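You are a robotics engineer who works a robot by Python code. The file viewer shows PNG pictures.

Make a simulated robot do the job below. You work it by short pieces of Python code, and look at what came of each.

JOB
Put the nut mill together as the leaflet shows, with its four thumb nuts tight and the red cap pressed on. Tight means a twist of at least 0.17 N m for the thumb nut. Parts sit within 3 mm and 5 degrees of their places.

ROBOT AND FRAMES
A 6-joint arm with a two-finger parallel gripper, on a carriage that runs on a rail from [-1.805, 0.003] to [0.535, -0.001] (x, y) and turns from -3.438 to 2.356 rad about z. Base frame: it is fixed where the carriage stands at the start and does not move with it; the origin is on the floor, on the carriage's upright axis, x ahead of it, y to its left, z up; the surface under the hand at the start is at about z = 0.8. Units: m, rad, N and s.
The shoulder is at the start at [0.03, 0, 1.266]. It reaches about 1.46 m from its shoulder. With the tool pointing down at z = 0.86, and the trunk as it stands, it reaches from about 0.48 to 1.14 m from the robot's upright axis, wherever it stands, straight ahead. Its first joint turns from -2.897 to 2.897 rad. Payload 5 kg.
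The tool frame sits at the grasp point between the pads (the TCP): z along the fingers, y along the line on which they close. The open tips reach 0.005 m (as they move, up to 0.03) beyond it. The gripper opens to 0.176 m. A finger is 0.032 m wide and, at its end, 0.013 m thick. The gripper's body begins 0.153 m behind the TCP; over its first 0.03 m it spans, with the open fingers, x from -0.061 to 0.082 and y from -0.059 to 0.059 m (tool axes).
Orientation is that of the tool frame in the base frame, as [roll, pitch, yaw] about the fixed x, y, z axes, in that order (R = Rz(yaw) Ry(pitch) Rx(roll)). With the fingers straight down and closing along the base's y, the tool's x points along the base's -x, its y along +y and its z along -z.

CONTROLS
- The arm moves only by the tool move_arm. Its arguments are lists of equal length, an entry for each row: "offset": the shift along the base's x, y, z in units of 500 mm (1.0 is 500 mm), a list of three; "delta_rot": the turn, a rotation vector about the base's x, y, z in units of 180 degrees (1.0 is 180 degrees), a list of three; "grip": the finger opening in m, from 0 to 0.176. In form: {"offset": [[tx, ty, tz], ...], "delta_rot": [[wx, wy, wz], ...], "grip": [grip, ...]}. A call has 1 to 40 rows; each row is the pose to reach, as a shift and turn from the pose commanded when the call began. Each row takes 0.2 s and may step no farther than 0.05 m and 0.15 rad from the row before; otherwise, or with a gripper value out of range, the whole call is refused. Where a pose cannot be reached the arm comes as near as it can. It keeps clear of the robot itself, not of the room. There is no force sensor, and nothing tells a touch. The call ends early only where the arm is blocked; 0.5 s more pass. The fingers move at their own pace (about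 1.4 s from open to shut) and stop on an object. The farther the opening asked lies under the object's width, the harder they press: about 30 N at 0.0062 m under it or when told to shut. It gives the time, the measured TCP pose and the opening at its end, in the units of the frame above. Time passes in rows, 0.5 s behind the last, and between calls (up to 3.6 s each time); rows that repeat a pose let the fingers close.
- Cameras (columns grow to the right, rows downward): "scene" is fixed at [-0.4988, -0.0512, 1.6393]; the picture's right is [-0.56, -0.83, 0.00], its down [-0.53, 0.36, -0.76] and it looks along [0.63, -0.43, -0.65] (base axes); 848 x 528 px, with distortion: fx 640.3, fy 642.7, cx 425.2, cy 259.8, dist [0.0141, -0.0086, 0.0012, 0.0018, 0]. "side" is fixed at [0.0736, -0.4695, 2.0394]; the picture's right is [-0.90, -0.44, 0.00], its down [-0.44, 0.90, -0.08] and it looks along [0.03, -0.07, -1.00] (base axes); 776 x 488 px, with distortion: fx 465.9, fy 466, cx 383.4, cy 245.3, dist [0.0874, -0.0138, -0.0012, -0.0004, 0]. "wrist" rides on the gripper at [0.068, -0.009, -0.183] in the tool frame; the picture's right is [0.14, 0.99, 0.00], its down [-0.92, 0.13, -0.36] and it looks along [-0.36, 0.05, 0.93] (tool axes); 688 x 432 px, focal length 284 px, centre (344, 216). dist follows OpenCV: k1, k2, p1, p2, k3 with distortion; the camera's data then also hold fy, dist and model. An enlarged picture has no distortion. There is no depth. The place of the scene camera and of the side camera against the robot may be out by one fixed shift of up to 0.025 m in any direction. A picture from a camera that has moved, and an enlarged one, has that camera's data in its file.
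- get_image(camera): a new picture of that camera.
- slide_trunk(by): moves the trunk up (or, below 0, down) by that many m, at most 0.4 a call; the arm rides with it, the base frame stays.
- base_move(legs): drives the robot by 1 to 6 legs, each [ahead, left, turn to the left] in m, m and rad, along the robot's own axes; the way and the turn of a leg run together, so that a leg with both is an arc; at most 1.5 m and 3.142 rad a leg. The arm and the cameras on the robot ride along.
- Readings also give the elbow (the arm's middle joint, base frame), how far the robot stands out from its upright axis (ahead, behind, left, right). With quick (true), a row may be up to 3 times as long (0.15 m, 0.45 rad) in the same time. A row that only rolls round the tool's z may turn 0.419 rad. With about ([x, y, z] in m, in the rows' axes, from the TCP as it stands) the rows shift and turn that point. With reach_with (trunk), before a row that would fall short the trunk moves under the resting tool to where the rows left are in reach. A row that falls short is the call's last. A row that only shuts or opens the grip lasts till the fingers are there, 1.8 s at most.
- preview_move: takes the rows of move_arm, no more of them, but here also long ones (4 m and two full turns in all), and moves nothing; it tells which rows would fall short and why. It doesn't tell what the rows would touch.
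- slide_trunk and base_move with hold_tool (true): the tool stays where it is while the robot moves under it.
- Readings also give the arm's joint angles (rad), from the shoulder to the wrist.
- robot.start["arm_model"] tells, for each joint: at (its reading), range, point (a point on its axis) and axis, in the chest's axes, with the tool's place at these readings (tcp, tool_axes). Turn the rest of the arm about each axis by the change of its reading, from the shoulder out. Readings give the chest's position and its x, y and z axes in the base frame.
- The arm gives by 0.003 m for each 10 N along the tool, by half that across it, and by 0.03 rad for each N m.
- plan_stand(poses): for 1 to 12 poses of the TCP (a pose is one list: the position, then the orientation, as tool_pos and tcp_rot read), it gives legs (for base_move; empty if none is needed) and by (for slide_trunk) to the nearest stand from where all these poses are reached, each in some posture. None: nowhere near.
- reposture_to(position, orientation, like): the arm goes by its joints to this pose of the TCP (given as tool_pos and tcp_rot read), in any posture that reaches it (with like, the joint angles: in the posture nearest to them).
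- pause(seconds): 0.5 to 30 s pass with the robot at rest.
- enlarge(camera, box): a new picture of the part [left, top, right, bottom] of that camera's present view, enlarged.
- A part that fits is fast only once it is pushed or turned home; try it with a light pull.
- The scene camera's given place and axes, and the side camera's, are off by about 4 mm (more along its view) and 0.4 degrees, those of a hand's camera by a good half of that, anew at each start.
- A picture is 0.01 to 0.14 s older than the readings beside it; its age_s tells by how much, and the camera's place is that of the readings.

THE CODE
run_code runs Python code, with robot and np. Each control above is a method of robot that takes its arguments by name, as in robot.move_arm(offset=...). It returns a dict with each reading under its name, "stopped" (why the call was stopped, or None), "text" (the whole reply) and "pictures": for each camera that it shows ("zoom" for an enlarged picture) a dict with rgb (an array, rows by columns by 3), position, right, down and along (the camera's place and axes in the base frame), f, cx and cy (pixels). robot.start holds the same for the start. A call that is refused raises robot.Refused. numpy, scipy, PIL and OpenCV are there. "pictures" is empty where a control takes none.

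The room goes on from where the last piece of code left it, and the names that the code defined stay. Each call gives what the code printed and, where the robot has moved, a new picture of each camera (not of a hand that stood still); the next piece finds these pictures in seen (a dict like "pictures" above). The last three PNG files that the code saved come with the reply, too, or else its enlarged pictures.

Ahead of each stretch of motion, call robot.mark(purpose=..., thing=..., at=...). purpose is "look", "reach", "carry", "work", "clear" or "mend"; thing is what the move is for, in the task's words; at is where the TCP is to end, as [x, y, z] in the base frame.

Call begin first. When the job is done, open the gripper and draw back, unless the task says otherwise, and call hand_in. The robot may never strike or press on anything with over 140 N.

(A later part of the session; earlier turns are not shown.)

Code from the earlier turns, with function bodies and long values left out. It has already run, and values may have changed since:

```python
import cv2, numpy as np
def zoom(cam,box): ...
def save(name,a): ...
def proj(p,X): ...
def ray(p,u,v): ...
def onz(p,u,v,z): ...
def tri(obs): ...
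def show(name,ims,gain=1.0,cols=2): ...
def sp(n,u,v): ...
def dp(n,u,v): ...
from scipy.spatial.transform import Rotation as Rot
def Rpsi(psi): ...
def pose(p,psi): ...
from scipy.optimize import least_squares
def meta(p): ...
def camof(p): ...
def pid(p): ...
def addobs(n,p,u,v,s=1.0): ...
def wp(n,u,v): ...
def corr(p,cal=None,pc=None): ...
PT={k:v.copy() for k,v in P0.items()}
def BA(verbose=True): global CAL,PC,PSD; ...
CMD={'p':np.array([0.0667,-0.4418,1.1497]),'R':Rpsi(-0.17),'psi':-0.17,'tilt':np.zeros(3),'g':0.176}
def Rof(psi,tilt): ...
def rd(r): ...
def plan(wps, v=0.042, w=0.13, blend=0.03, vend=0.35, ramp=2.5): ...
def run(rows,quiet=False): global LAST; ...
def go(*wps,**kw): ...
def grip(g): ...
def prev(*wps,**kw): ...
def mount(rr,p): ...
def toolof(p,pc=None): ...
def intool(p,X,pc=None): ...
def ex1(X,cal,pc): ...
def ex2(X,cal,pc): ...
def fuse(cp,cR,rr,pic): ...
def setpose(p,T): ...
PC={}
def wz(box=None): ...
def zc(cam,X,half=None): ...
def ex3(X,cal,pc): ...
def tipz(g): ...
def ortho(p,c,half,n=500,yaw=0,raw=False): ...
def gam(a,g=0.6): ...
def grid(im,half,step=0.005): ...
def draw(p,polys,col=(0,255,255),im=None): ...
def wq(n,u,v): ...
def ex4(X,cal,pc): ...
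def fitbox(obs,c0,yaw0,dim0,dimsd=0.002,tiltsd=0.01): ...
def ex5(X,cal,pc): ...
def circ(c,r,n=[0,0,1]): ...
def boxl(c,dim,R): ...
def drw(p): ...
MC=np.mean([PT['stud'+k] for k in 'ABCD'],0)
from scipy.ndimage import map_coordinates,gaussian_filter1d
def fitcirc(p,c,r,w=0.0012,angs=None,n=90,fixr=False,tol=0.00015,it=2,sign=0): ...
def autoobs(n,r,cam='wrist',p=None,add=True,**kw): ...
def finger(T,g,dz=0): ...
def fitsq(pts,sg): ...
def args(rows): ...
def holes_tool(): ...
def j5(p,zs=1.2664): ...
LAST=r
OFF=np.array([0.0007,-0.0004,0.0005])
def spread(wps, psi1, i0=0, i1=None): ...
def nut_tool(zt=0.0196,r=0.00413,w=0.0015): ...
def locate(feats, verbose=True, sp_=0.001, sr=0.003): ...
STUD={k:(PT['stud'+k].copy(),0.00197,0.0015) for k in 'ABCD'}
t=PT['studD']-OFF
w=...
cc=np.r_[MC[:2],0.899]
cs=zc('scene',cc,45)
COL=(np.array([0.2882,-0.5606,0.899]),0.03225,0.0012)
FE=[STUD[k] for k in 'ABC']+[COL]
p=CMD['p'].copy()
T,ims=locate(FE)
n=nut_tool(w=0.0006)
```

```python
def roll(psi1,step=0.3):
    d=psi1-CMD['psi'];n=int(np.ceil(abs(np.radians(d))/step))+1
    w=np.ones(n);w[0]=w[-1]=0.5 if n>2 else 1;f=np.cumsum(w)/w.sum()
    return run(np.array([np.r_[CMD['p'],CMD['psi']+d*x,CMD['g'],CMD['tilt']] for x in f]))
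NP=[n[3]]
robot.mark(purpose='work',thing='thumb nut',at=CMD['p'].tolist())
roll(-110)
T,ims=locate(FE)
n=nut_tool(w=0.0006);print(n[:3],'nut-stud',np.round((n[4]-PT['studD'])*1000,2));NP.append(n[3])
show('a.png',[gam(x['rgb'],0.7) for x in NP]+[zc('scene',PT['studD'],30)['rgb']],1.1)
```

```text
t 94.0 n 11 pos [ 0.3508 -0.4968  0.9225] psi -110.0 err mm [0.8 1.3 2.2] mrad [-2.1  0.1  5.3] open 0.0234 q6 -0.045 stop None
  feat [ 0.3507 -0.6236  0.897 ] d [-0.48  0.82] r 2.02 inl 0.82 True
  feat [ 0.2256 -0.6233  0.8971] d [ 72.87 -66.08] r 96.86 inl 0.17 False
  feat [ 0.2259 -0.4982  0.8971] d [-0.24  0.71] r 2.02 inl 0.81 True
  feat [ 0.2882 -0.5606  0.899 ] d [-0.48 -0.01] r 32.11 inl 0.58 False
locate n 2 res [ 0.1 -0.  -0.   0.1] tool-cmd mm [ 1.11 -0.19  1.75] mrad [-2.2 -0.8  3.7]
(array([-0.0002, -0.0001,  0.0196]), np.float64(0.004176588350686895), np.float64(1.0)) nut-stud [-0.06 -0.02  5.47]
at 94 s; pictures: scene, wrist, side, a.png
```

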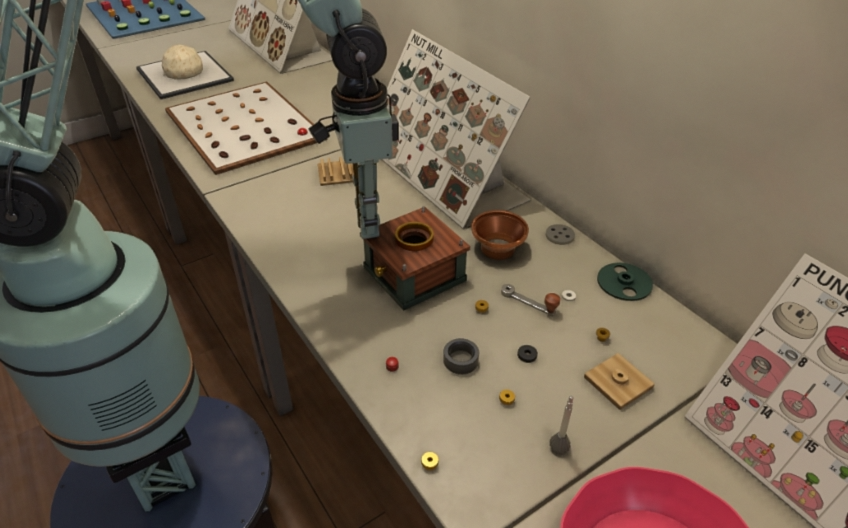

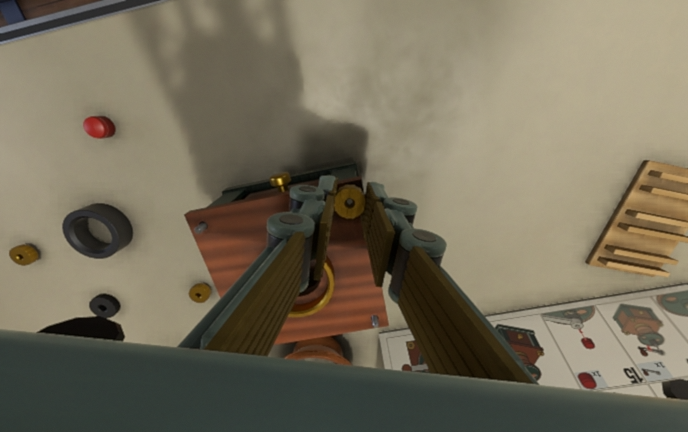

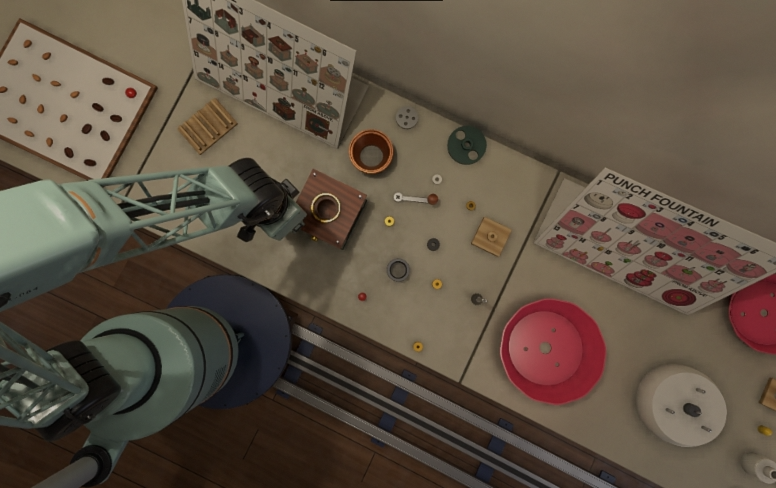

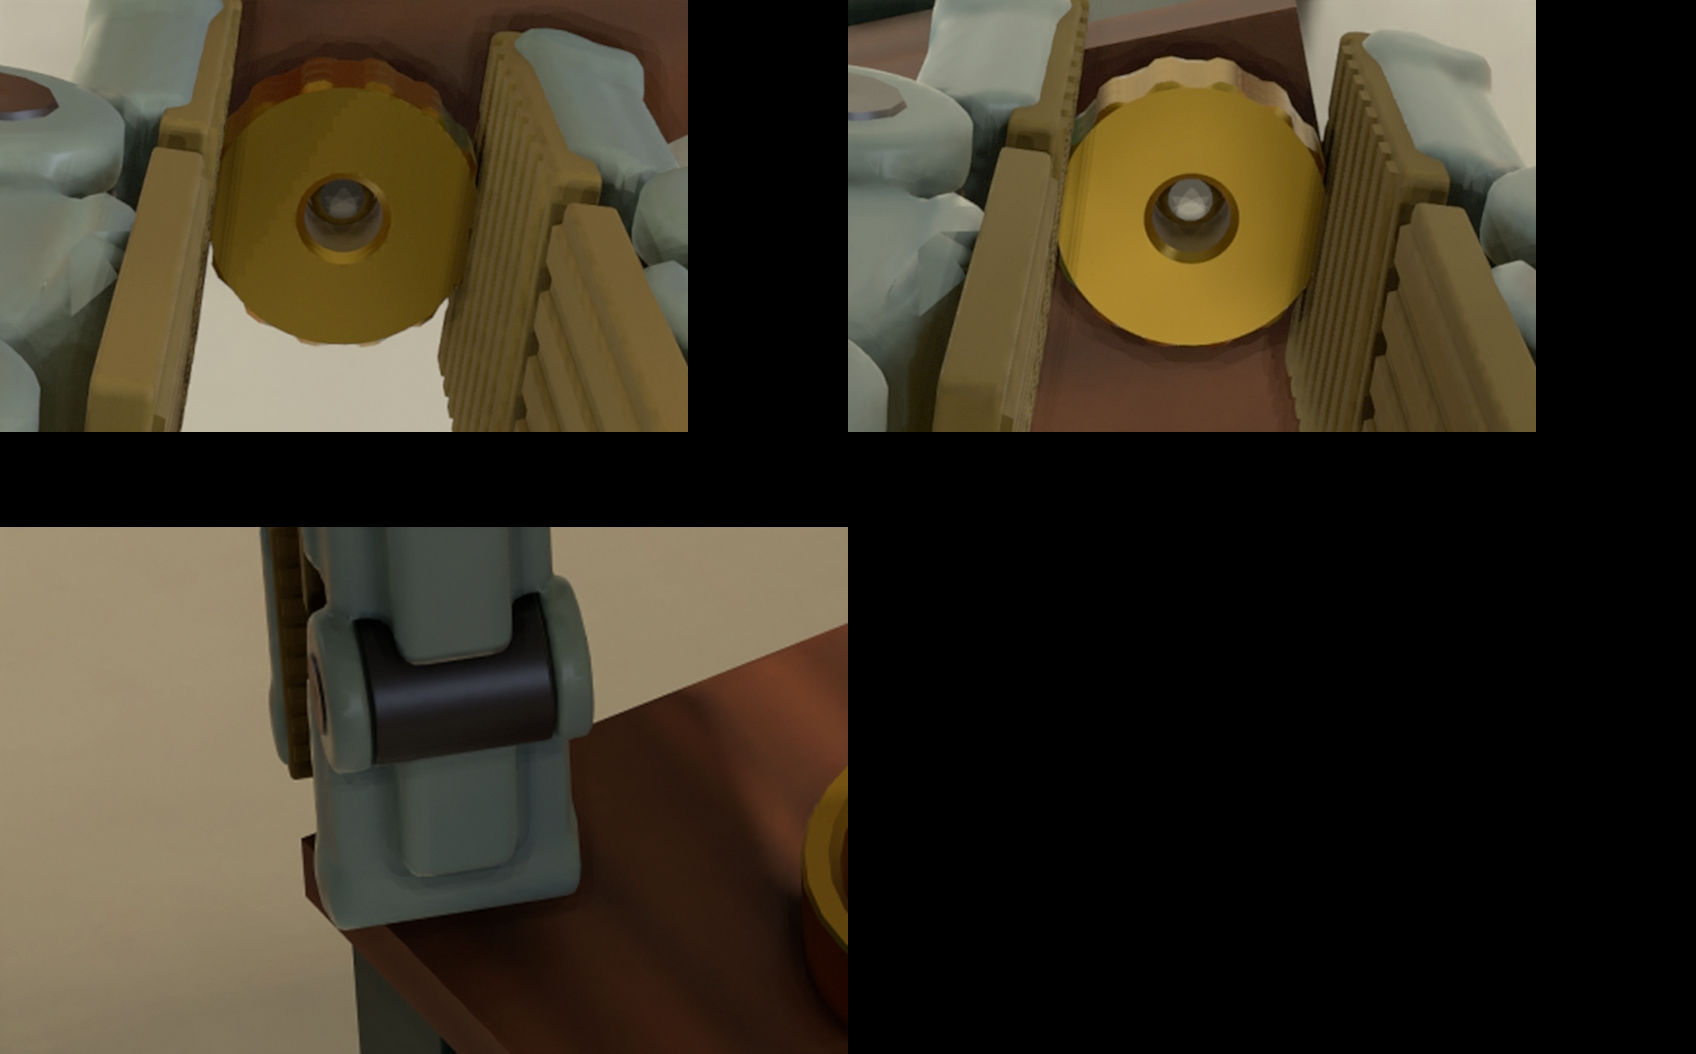

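```python
robot.mark(purpose='work',thing='thumb nut',at=CMD['p'].tolist())
roll(-282,0.38)
T,ims=locate(FE)
n=nut_tool(w=0.0006);print(n[:3],'nut-stud',np.round((n[4]-PT['studD'])*1000,2));NP.append(n[3])
show('a.png',[gam(x['rgb'],0.7) for x in NP[-2:]]+[zc('scene',PT['studD'],30)['rgb']],1.1);print(LAST['text'])
```

```text
t 96.5 n 9 pos [ 0.3508 -0.4973  0.922 ] psi -282.0 err mm [0.8 0.8 1.7] mrad [-0.2  3.7  1.2] open 0.0234 q6 2.972 stop None
  feat [ 0.2259 -0.4982  0.8971] d [0.06 0.4 ] r 2.01 inl 0.79 True
  feat [ 0.2882 -0.5606  0.899 ] d [-0.16  0.66] r 32.22 inl 0.87 True
locate n 2 res [ 0.1  0.3 -0.2 -0.3] tool-cmd mm [ 0.95 -0.42  1.41] mrad [-0.7  1.9 -0. ]
(array([-0.0002, -0.0001,  0.0196]), np.float64(0.004184873820701675), np.float64(0.9444444444444444)) nut-stud [-0.03  0.16  5.14]
time: 96.5
tool_pos: [0.3508, -0.4973, 0.922]
tcp_rot: [3.138, -0.001, -1.779]
opening: 0.0234
joint angles: [1.951, 0.38, 0.0, 2.292, -0.003, 0.469, 2.972]
elbow: [0.441, -0.2638, 1.656]
joints allow a turn about the tool's z of: [0.0, -5.934]
trunk travel left (down, up): [-0.033, 0.317]
robot x, y, heading: [0.5181, -0.0011, -0.006]
stands out: [0.247, 2.557, 0.257, 0.586]
chest position: [0.5229, -0.0012, 1.0673]
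chest axes: [[1.0, -0.0031, -0.0002], [0.0031, 1.0, -0.0001], [0.0002, 0.0001, 1.0]]
at 96 s; pictures: scene, wrist, side, a.png
```

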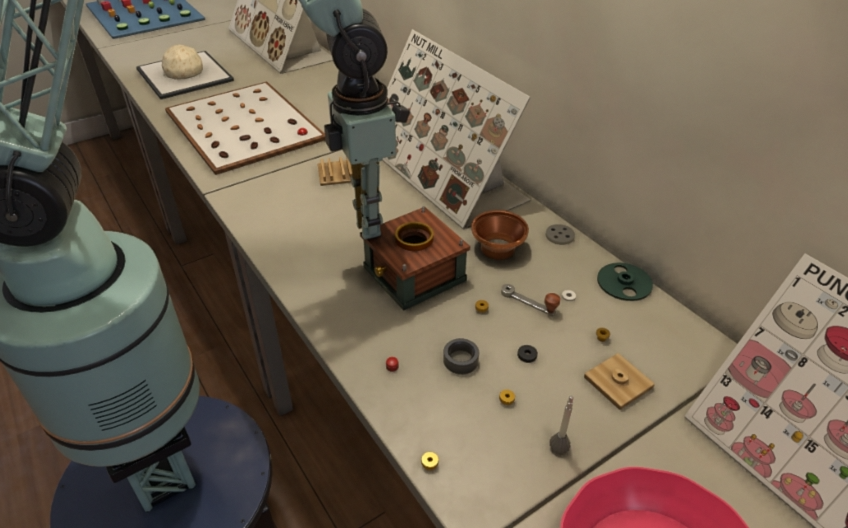

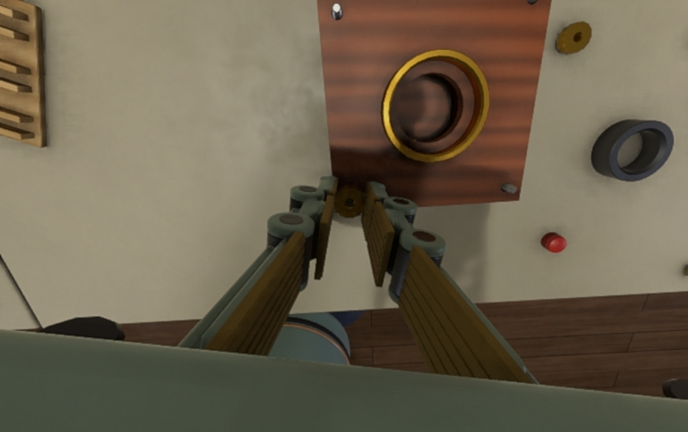

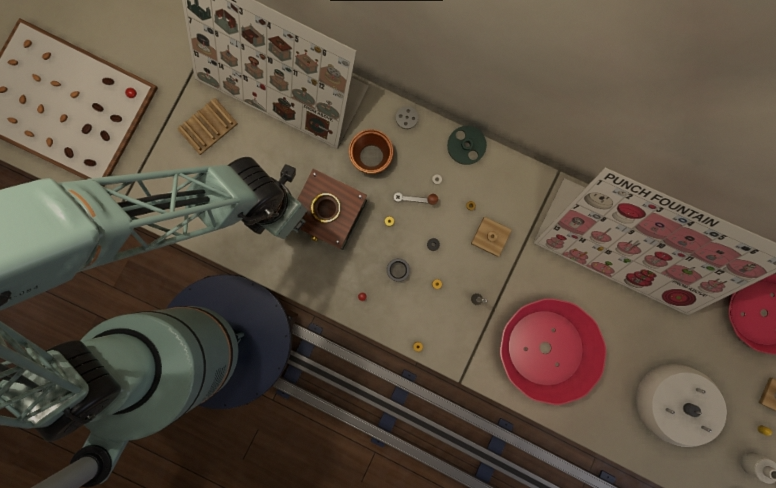

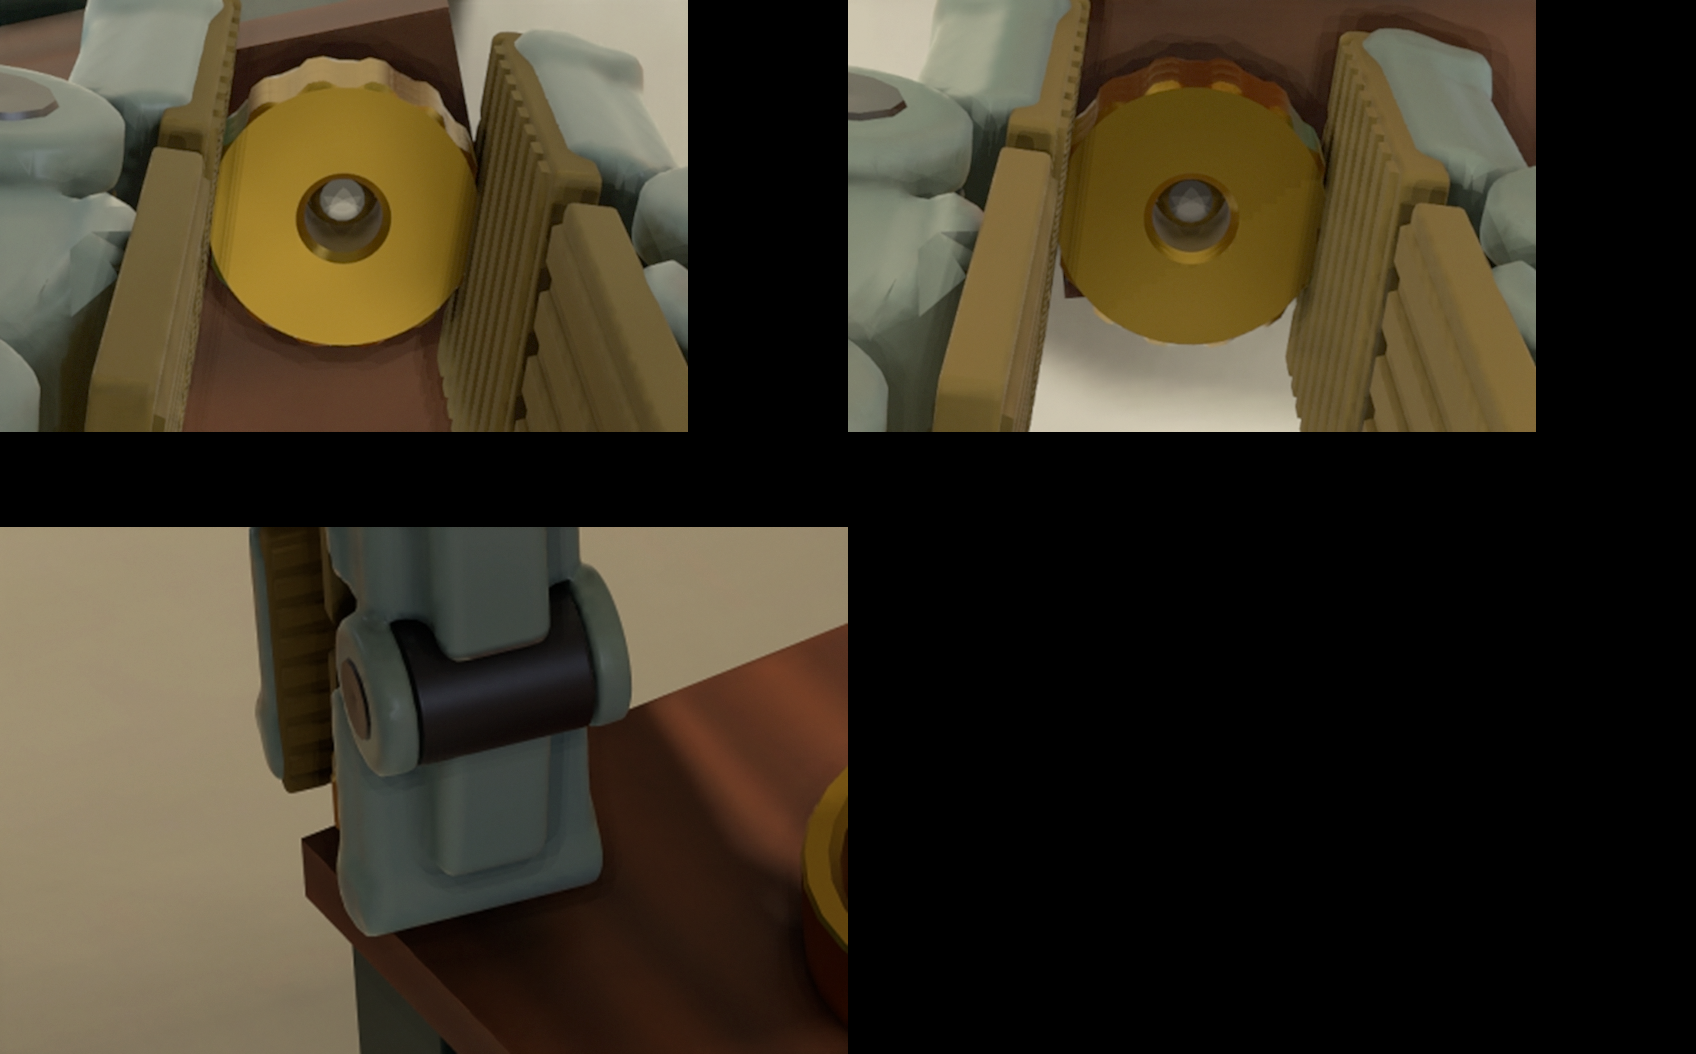

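```python
def args(rows):
    dr=[]
    for x in rows:
        if np.allclose(x[5:8],0) and np.allclose(CMD['tilt'],0): dr.append([0,0,float((x[3]-CMD['psi'])/180)])
        else: dr.append(((Rof(x[3],x[5:8])*CMD['R'].inv()).as_rotvec()/np.pi).tolist())
    return dict(offset=[((x[:3]-CMD['p'])/0.5).tolist() for x in rows],delta_rot=dr,grip=[round(float(np.clip(x[4],0,0.176)),4) for x in rows])
def rollrows(p,a,b,g,step=0.405):
    d=b-a;n=int(np.ceil(abs(np.radians(d))/step))+1
    w=np.ones(n);w[0]=w[-1]=0.5 if n>2 else 1;f=np.cumsum(w)/w.sum()
    return [np.r_[p,a+d*x,g,0,0,0] for x in f]
def rewind(psi0,p=None,gopen=0.034,gclose=0.0):
    rows=[np.r_[CMD['p'],CMD['psi'],gopen,0,0,0]];a=CMD['psi']
    if p is None: p=CMD['p']
    elif np.linalg.norm(p-CMD['p'])>1e-6: a+=7;rows.append(np.r_[p,a,gopen,0,0,0])
    rows+=rollrows(p,a,psi0,gopen)+[np.r_[p,psi0,gclose,0,0,0]]
    return run(np.array(rows),quiet=True)
def knurl(p,c):
    # phase of the 16 lobes, in tool angle (deg), from the band just outside the top face
    q=corr(p);T=toolof(p);im=p['rgb'].astype(float).sum(2)
    A=np.radians(np.arange(-56.25,56.25,0.5));out=[]
    U=np.outer(np.cos(A),T[1][:,0])+np.outer(np.sin(A),T[1][:,1]);U[:,2]=0
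    s=np.arange(0.0112,0.0140,0.00003);cb=np.array(c)-[0,0,0.0112]
    m=proj(q,(cb+s[None,:,None]*U[:,None,:]).reshape(-1,3))
    V=np.stack([map_coordinates(gam(p['rgb'][...,j].astype(float)),[m[:,1],m[:,0]],order=1) for j in range(3)],-1).reshape(len(A),len(s),3)
    G=np.linalg.norm(gaussian_filter1d(V,3,axis=1,order=1),axis=2)**3;rr=(G*s).sum(1)/G.sum(1)
    rr=rr-np.polyval(np.polyfit(A,rr,2),A);zz=(rr*np.exp(1j*16*A)).mean()
    return round(float(np.degrees(np.angle(zz))/16),1),round(abs(zz)*2000,2)
def nutstate(stud,fe):
    T,_=locate(fe,False);p=zc('wrist',T[0]+T[1]@np.array([0,0,0.02]),40)
    return T,p
for x in NP: T=toolof(x);print(knurl(x,T[0]+T[1]@np.array([-0.0002,-0.0001,0.0196])))
def nutz(p,stud,z0):
    # height of the nut's top, from where its bore shows along the stud's axis
    X=np.r_[stud[:2],z0];c,r,f=fitcirc(p,X,0.00417,0.0009);q=corr(p);d=c-q['position'];k=((X-q['position'])[:2]@d[:2])/(d[:2]@d[:2])
    return (q['position']+k*d)[2],round(r*1000,2),round(f,2)
print([nutz(x,PT['studD'],0.9025) for x in NP])
pD=np.r_[PT['studD'][:2]-[0.00095,-0.0004],0.9185]
robot.mark(purpose='work',thing='thumb nut',at=pD.tolist())
zn=0.9021;ims=[]
for i in range(3):
    rewind(57,pD)
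    T,a=nutstate('D',FE);print(' start',nutz(a,PT['studD'],zn),knurl(a,np.r_[PT['studD'][:2],zn]),LAST['opening'])
    run(np.array(rollrows(CMD['p'],57,-281,0.0)))
    zn-=0.00094
    T,b=nutstate('D',FE);print(' end',nutz(b,PT['studD'],zn),knurl(b,np.r_[PT['studD'][:2],zn]))
    ims+=[gam(a['rgb'],0.7),gam(b['rgb'],0.7)]
show('a.png',ims)
```

```text
(-10.6, np.float64(0.14))
(6.8, np.float64(0.11))
(0.9, np.float64(0.01))
[(np.float64(0.9035058167171557), np.float64(3.91), np.float64(0.72)), (np.float64(0.9025222294711296), np.float64(4.18), np.float64(1.0)), (np.float64(0.9019238688421168), np.float64(3.37), np.float64(0.97))]
locate n 3 res [ 0.2 -0.1  0.2 -0.2 -0.4  0.2] tool-cmd mm [ 0.57 -0.77  0.18] mrad [-1.2  1.3  3.8]
 start (np.float64(0.9027714746010408), np.float64(3.9), np.float64(0.72)) (-10.5, np.float64(0.03)) 0.0249
t 106.4 n 16 pos [ 0.3506 -0.4992  0.9177] psi -281.0 err mm [ 0.5 -1.1 -0.8] mrad [ 4.4 -3.5 -6.2] open 0.0249 q6 2.95 stop None
locate n 2 res [-0.2  0.   0.1 -0. ] tool-cmd mm [ 0.78 -0.81 -0.56] mrad [ 1.9 -2.5 -4.7]
 end (np.float64(0.9009313103047202), np.float64(3.39), np.float64(0.88)) (-1.2, np.float64(0.17))
locate n 3 res [ 0.3 -0.4  0.1  0.1 -0.4  0.3] tool-cmd mm [ 0.41 -0.94 -0.15] mrad [ 1.7  2.2 -5.5]
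 start (np.float64(0.9018862680620308), np.float64(3.88), np.float64(0.77)) (-9.4, np.float64(0.14)) 0.0233
t 116.5 n 16 pos [ 0.3517 -0.4986  0.9173] psi -281.0 err mm [ 1.6 -0.5 -1.2] mrad [1.1 0.4 1.8] open 0.0233 q6 2.948 stop None
locate n 2 res [-0.2 -0.   0.2 -0. ] tool-cmd mm [ 0.87 -0.9  -0.77] mrad [-0.1 -0.6  0.5]
 end (np.float64(0.9001311002393795), np.float64(3.39), np.float64(0.94)) (1.5, np.float64(0.09))
locate n 3 res [ 0.2 -0.3 -0.1 -0.  -0.2  0.3] tool-cmd mm [ 0.45 -1.   -0.47] mrad [-0.4  2.5 -3.1]
 start (np.float64(0.90095552206624), np.float64(3.88), np.float64(0.76)) (-6.8, np.float64(0.02)) 0.0247
t 126.6 n 16 pos [ 0.3509 -0.4995  0.9164] psi -281.0 err mm [ 0.8 -1.4 -2.1] mrad [-3.8  1.4 -3.2] open 0.0247 q6 2.951 stop None
locate n 2 res [-0.3  0.1  0.2 -0.1] tool-cmd mm [ 0.79 -0.87 -1.15] mrad [-2.  -0.3 -3.7]
 end (np.float64(0.8992808878515237), np.float64(3.39), np.float64(0.94)) (3.6, np.float64(0.25))
at 127 s; pictures: scene, wrist, side, a.png
```

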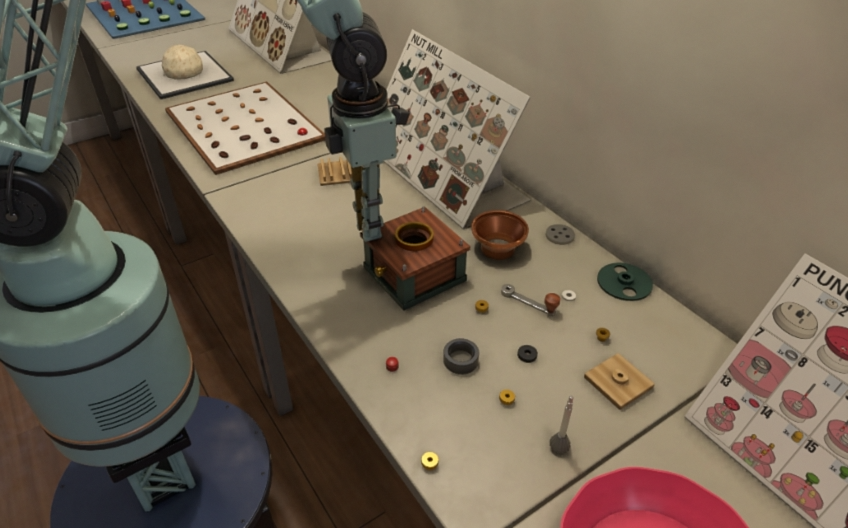

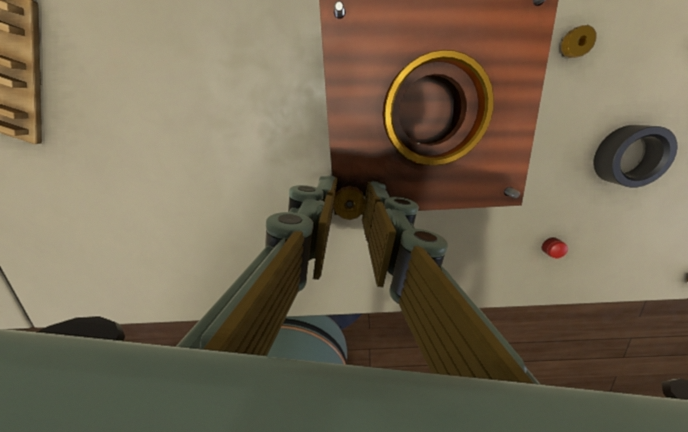

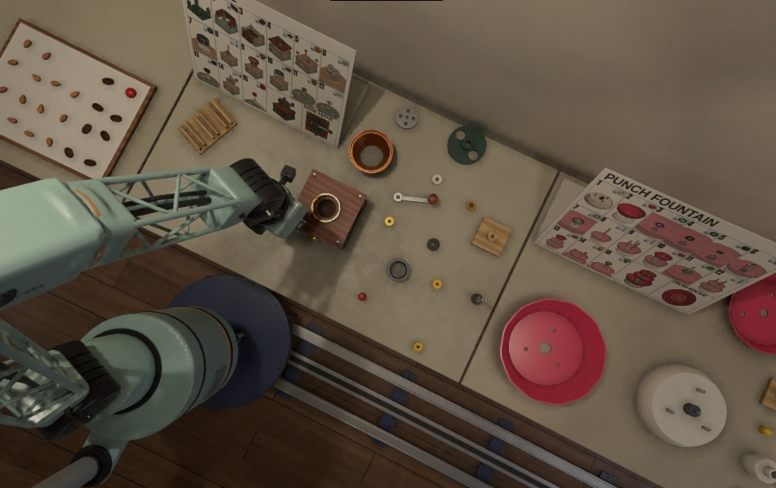

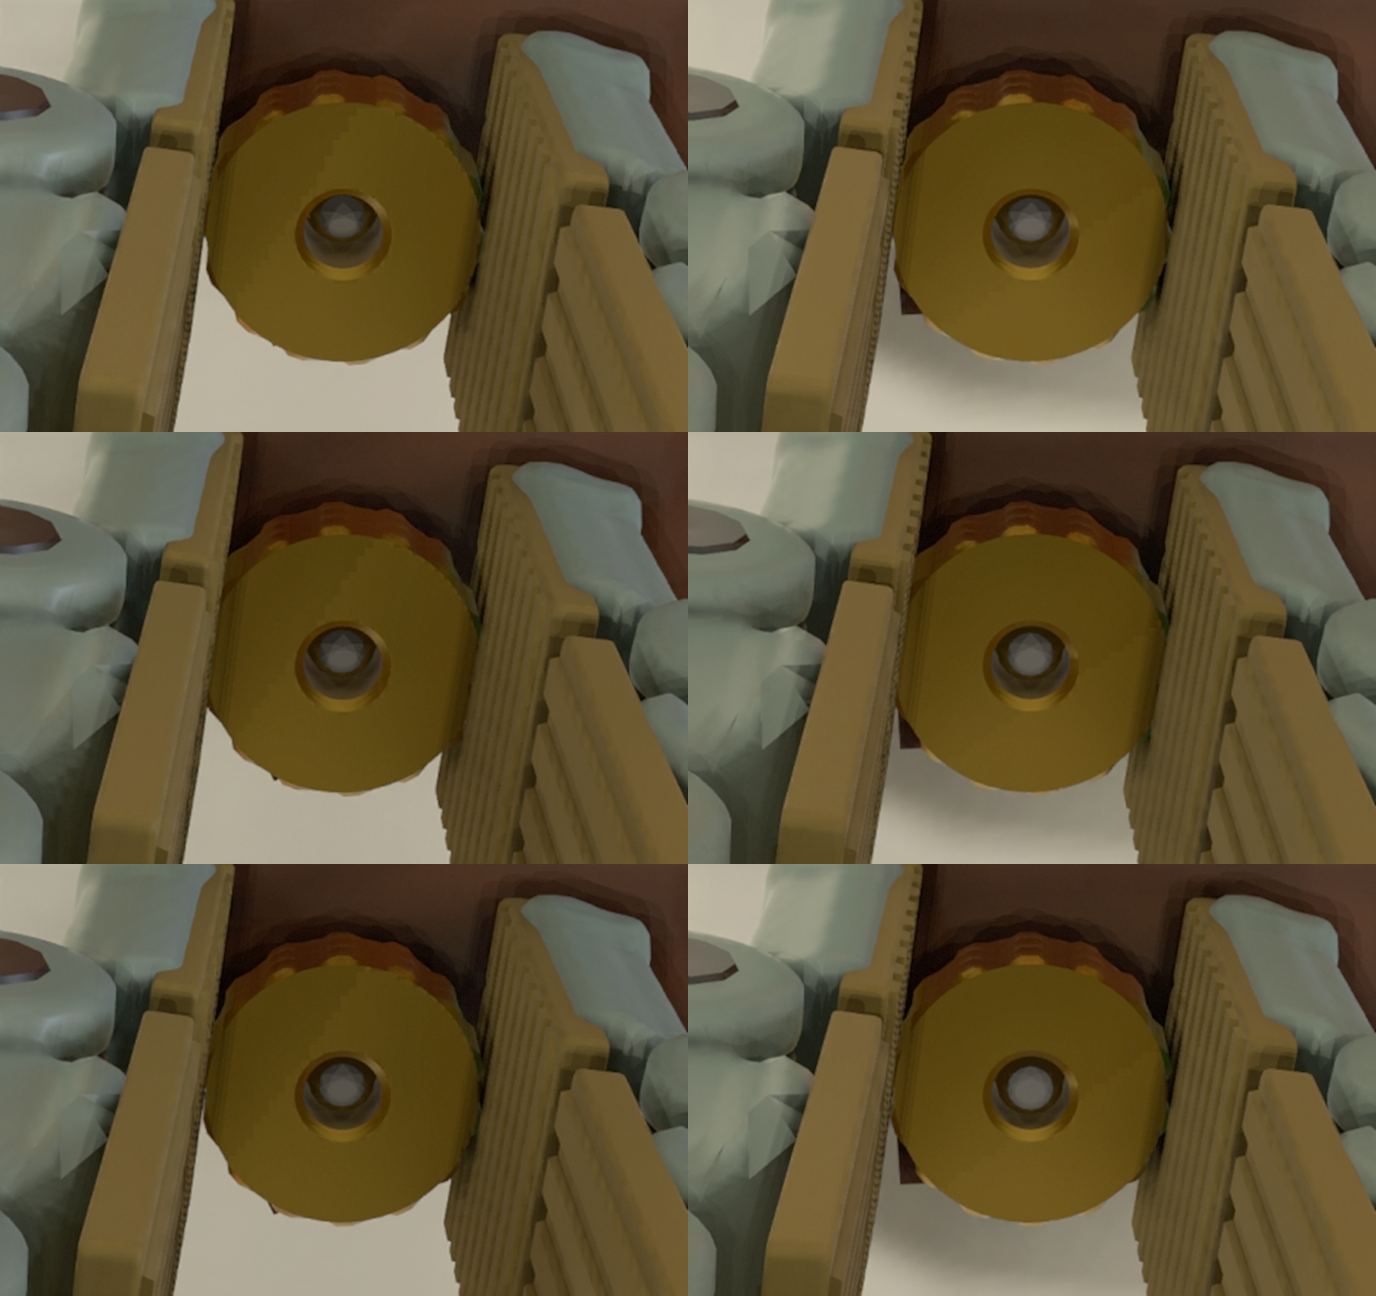

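```python
robot.mark(purpose='work',thing='thumb nut',at=pD.tolist())
rewind(57,pD)
T,a=nutstate('D',FE);print(LAST['opening'])
run(np.array(rollrows(CMD['p'],57,-213,0.0)))
T,b=nutstate('D',FE);print(' end',nutz(b,PT['studD'],0.8985))
s=zc('scene',PT['studD']-[0,0,0.005],25)
mod=[circ(np.r_[PT['studD'][:2],z],r) for z,r in((0.8857,0.0125),(0.8977,0.012))]
show('a.png',[gam(a['rgb'],0.7),gam(b['rgb'],0.7),gam(s['rgb'],0.6),gam(draw(s,mod),0.6)])
```

```text
locate n 3 res [ 0.3 -0.3 -0.  -0.  -0.3  0.3] tool-cmd mm [ 0.51 -0.82 -0.35] mrad [ 1.1  2.4 -2.5]
0.0229
t 136.1 n 13 pos [ 0.3519 -0.4984  0.9178] psi -213.0 err mm [ 1.8 -0.3 -0.7] mrad [-4.9 -2.8 -0. ] open 0.0249 q6 1.751 stop None
locate n 1 res [-0. -0.] tool-cmd mm [ 1.19 -0.05 -0.64] mrad [-2.5 -2.  -0.1]
 end (np.float64(0.9006330968312483), np.float64(4.23), np.float64(0.91))
at 136 s; pictures: scene, wrist, side, a.png
```

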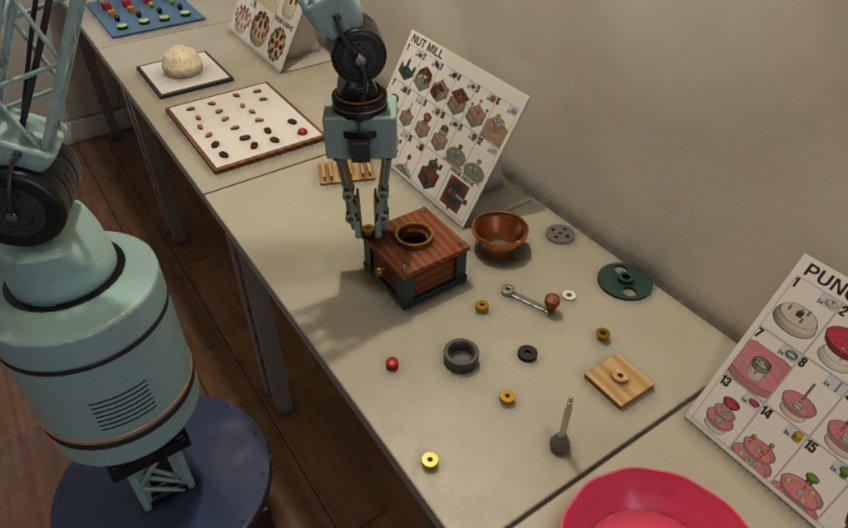

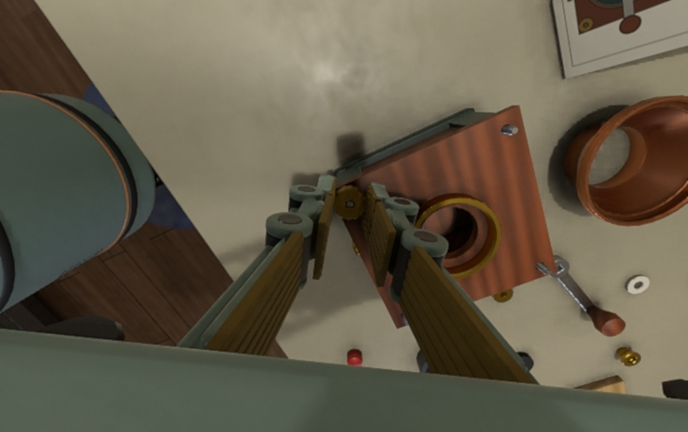

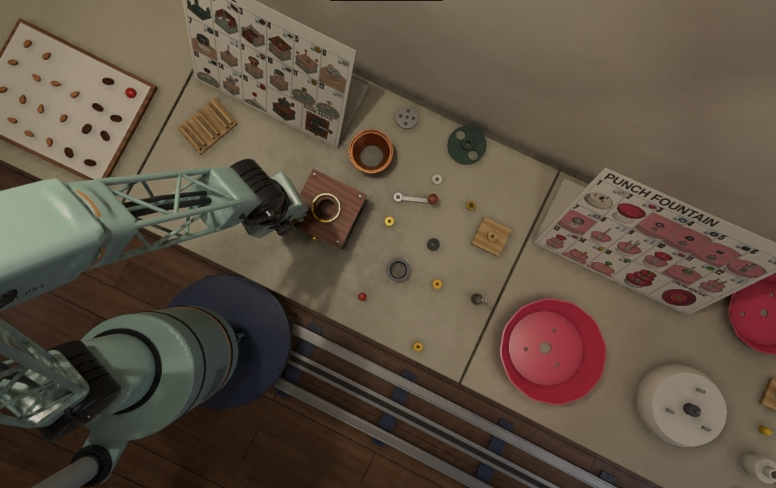

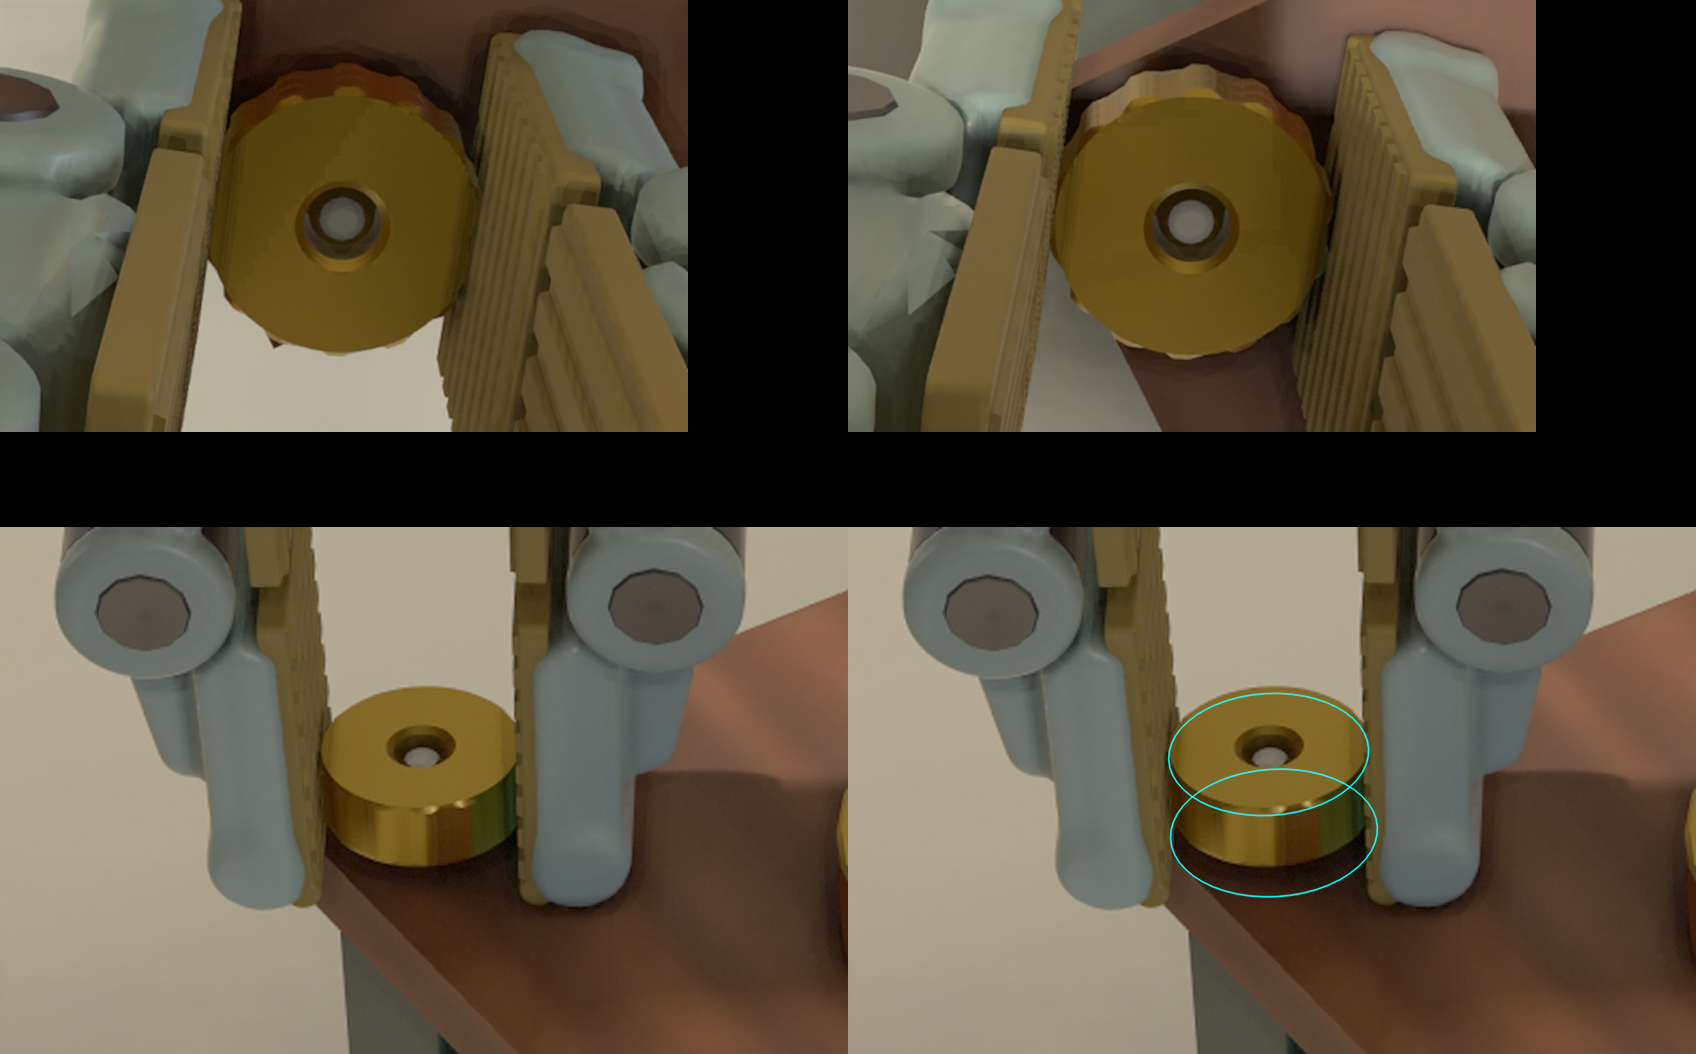

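```python
def nutviews(st):
    s=zc('scene',st-[0,0,0.004],22);w=zc('wrist',st+[0,0,0.0017],34)
    return s,w
s0,w0n=nutviews(PT['studD'])
robot.mark(purpose='work',thing='thumb nut',at=pD.tolist())
run(np.array(rollrows(CMD['p'],-213,-224,0.0,0.12)))
T,_=locate(FE+[(PT['washer'],0.0057,0.002)],True)
s1,w1n=nutviews(PT['studD'])
c=np.r_[PT['studD'][:2],0.8988]
show('a.png',[gam(ortho(p,c,0.018,450),0.6) for p in(w0n,w1n,s0,s1)],cols=4)
show('b.png',[gam(p['rgb'],0.6) for p in(s0,s1,w0n,w1n)])
```

```text
t 137.6 n 3 pos [ 0.3519 -0.4985  0.9176] psi -224.0 err mm [ 1.8 -0.4 -0.9] mrad [3.  4.  3.9] open 0.0245 q6 1.958 stop None
  feat [ 0.3507 -0.6236  0.897 ] d [-0.45 -0.44] r 2.01 inl 1.0 True
  feat [ 0.2256 -0.6233  0.8971] d [-0.15 -0.06] r 3.02 inl 0.61 False
  feat [ 0.2259 -0.4982  0.8971] d [1.15 0.39] r 2.26 inl 0.43 False
  feat [ 0.2882 -0.5606  0.899 ] d [-1.52 -0.17] r 32.62 inl 0.77 True
  feat [ 0.0724 -0.7665  0.8036] d [-0.66 -0.95] r 5.31 inl 1.0 False
locate n 2 res [ 0.4  0.6 -0.5 -0.8] tool-cmd mm [ 1.24 -0.67 -2.38] mrad [ 0.5  0.1 -1.1]
at 138 s; pictures: scene, wrist, side, a.png, b.png
```

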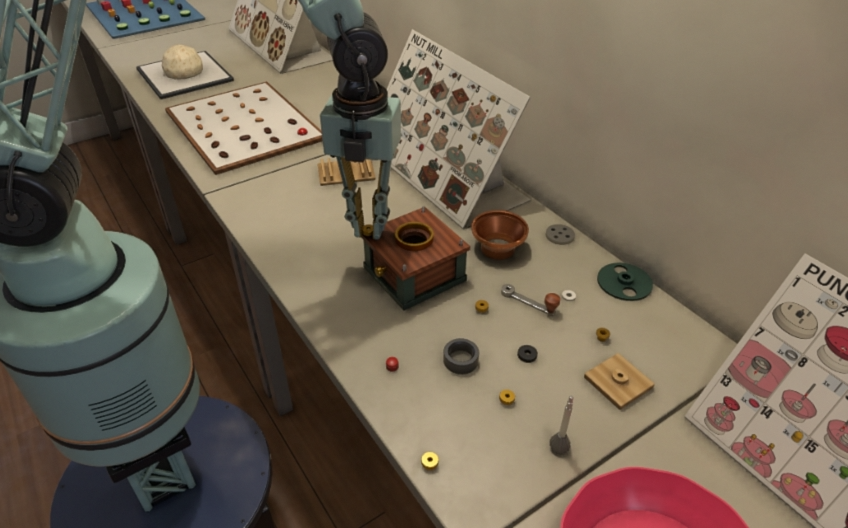

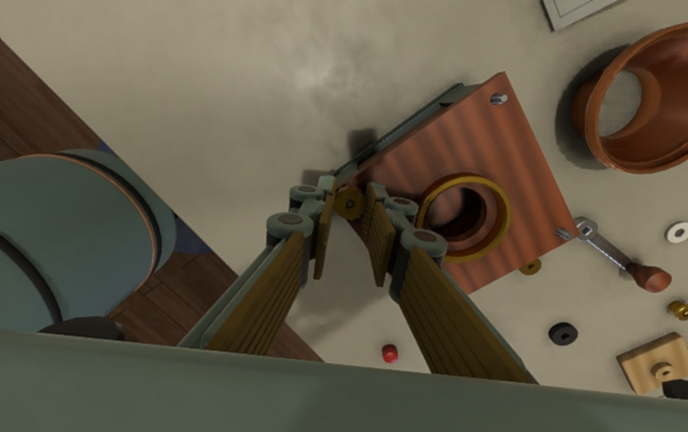

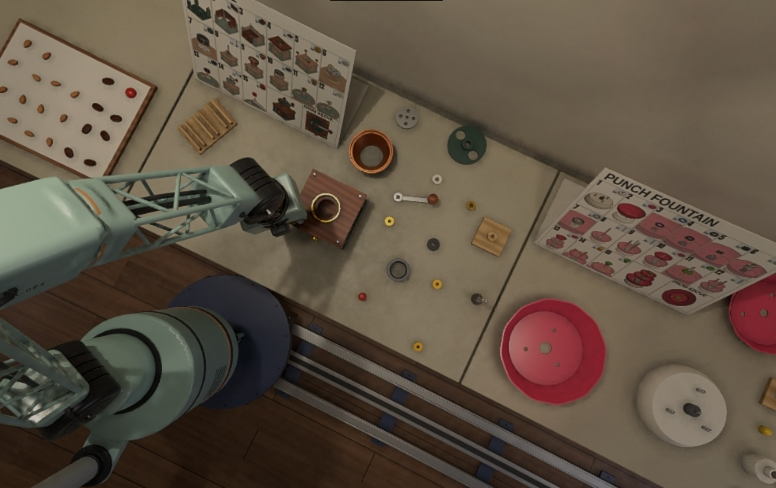

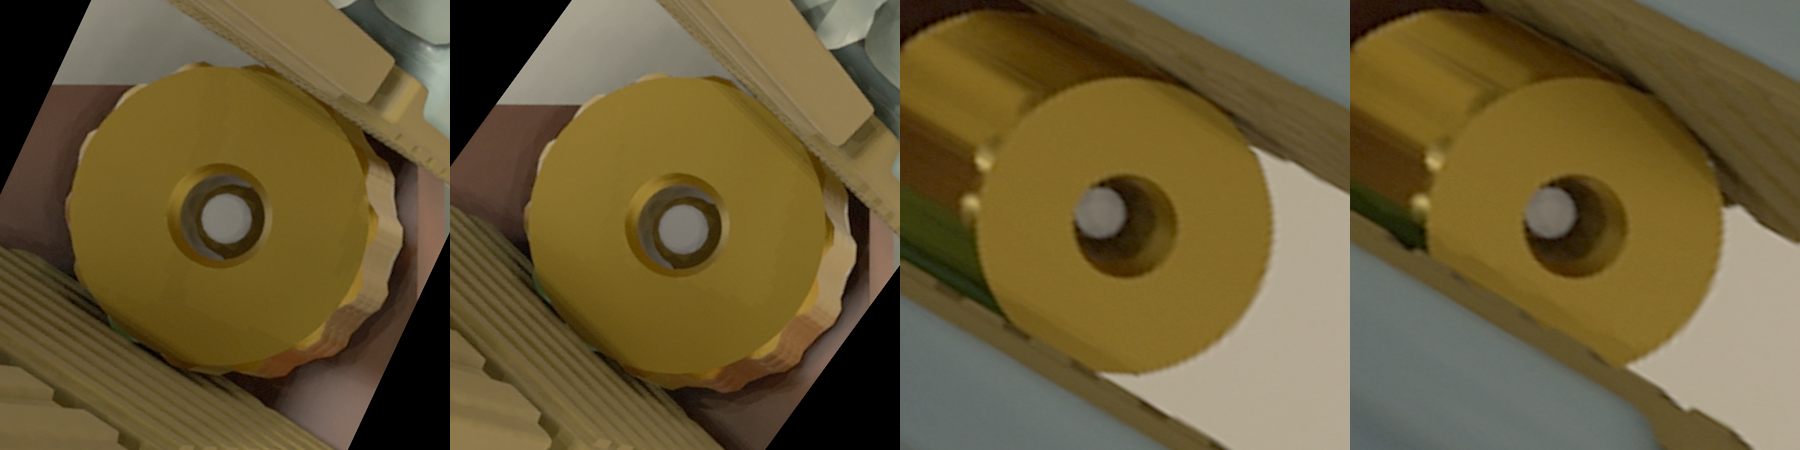

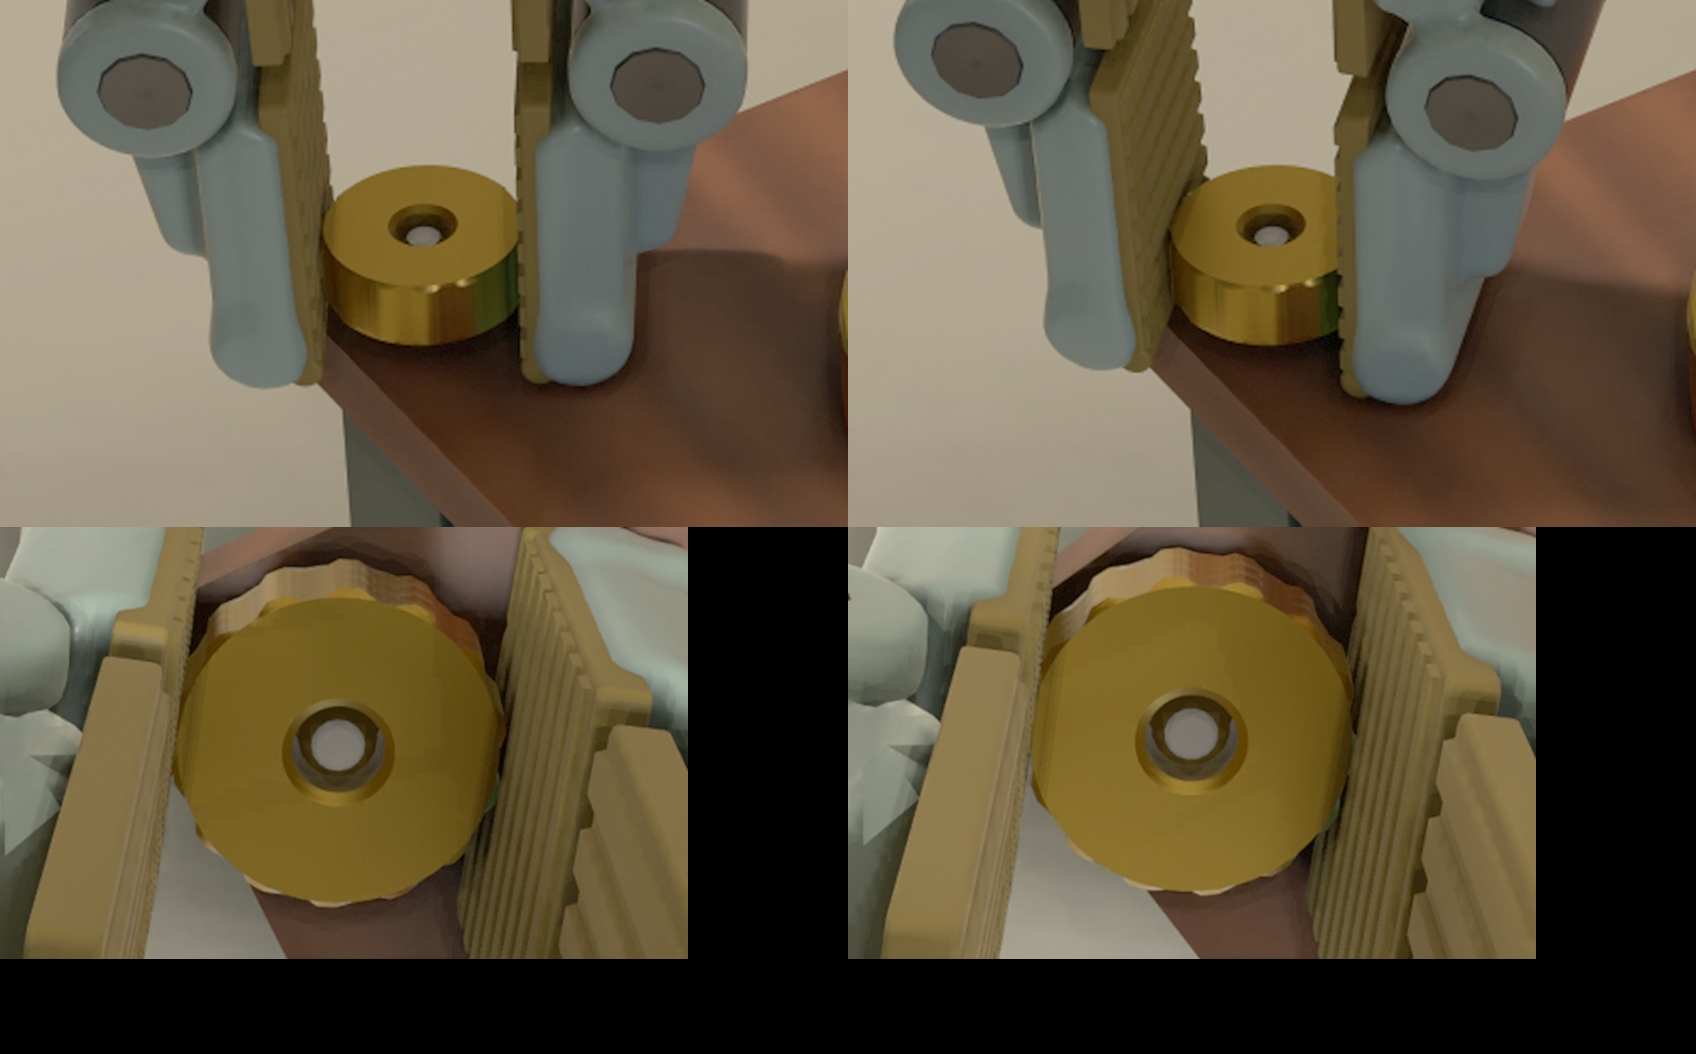

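```python
FE2=[STUD['A'],(PT['nut1'],0.00415,0.002),(PT['wheel'],0.00608,0.002),(PT['washer'],0.0053,0.002)]
T,_=locate(FE2,True)
cn=np.array([MC[0]+0.0745,MC[1]-0.0745,0.8865]);cn2=np.array([MC[0]-0.0745,MC[1]-0.0745,0.8865])
A=[zc('scene',cn,25),zc('wrist',cn,30),zc('scene',cn2,25),zc('side',cn2,25)]
show('a.png',[gam(p['rgb'],0.7) for p in A])
for p in (s1,w1n):
    for z in (0.8980,0.8988): print(camof(p),z,fitcirc(p,np.r_[PT['studD'][:2],z],0.00415,0.0007)[0]-PT['studD'])
print(fitcirc(s1,PT['studD'],0.00197,0.0007)[0]-PT['studD'])
show('b.png',[gam(zc('scene',PT['nut1']-[0,0,0.005],22)['rgb'],0.6),gam(s1['rgb'],0.45)])
```

```text
feat [ 0.3507 -0.6236  0.897 ] d [-0.45 -0.44] r 2.01 inl 1.0 True
  feat [ 0.1377 -0.6092  0.8114] d [-0.68 -0.12] r 3.37 inl 0.89 False
  feat [ 0.0061 -0.6046  0.8077] d [-1.23 -0.38] r 5.26 inl 0.88 False
  feat [ 0.0724 -0.7665  0.8036] d [-0.66 -0.95] r 5.31 inl 1.0 True
locate n 2 res [-0.  -0.1 -0.   0.1] tool-cmd mm [ 1.33 -0.08 -0.74] mrad [2.1 2.  0.9]
scene 0.898 [ 0.     -0.0001  0.001 ]
scene 0.8988 [ 0.     -0.0001  0.0018]
wrist 0.898 [-0.      0.0006  0.001 ]
wrist 0.8988 [0.0001 0.0004 0.0018]
[ 0.0001 -0.0002  0.    ]
at 138 s; pictures: a.png, b.png
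```

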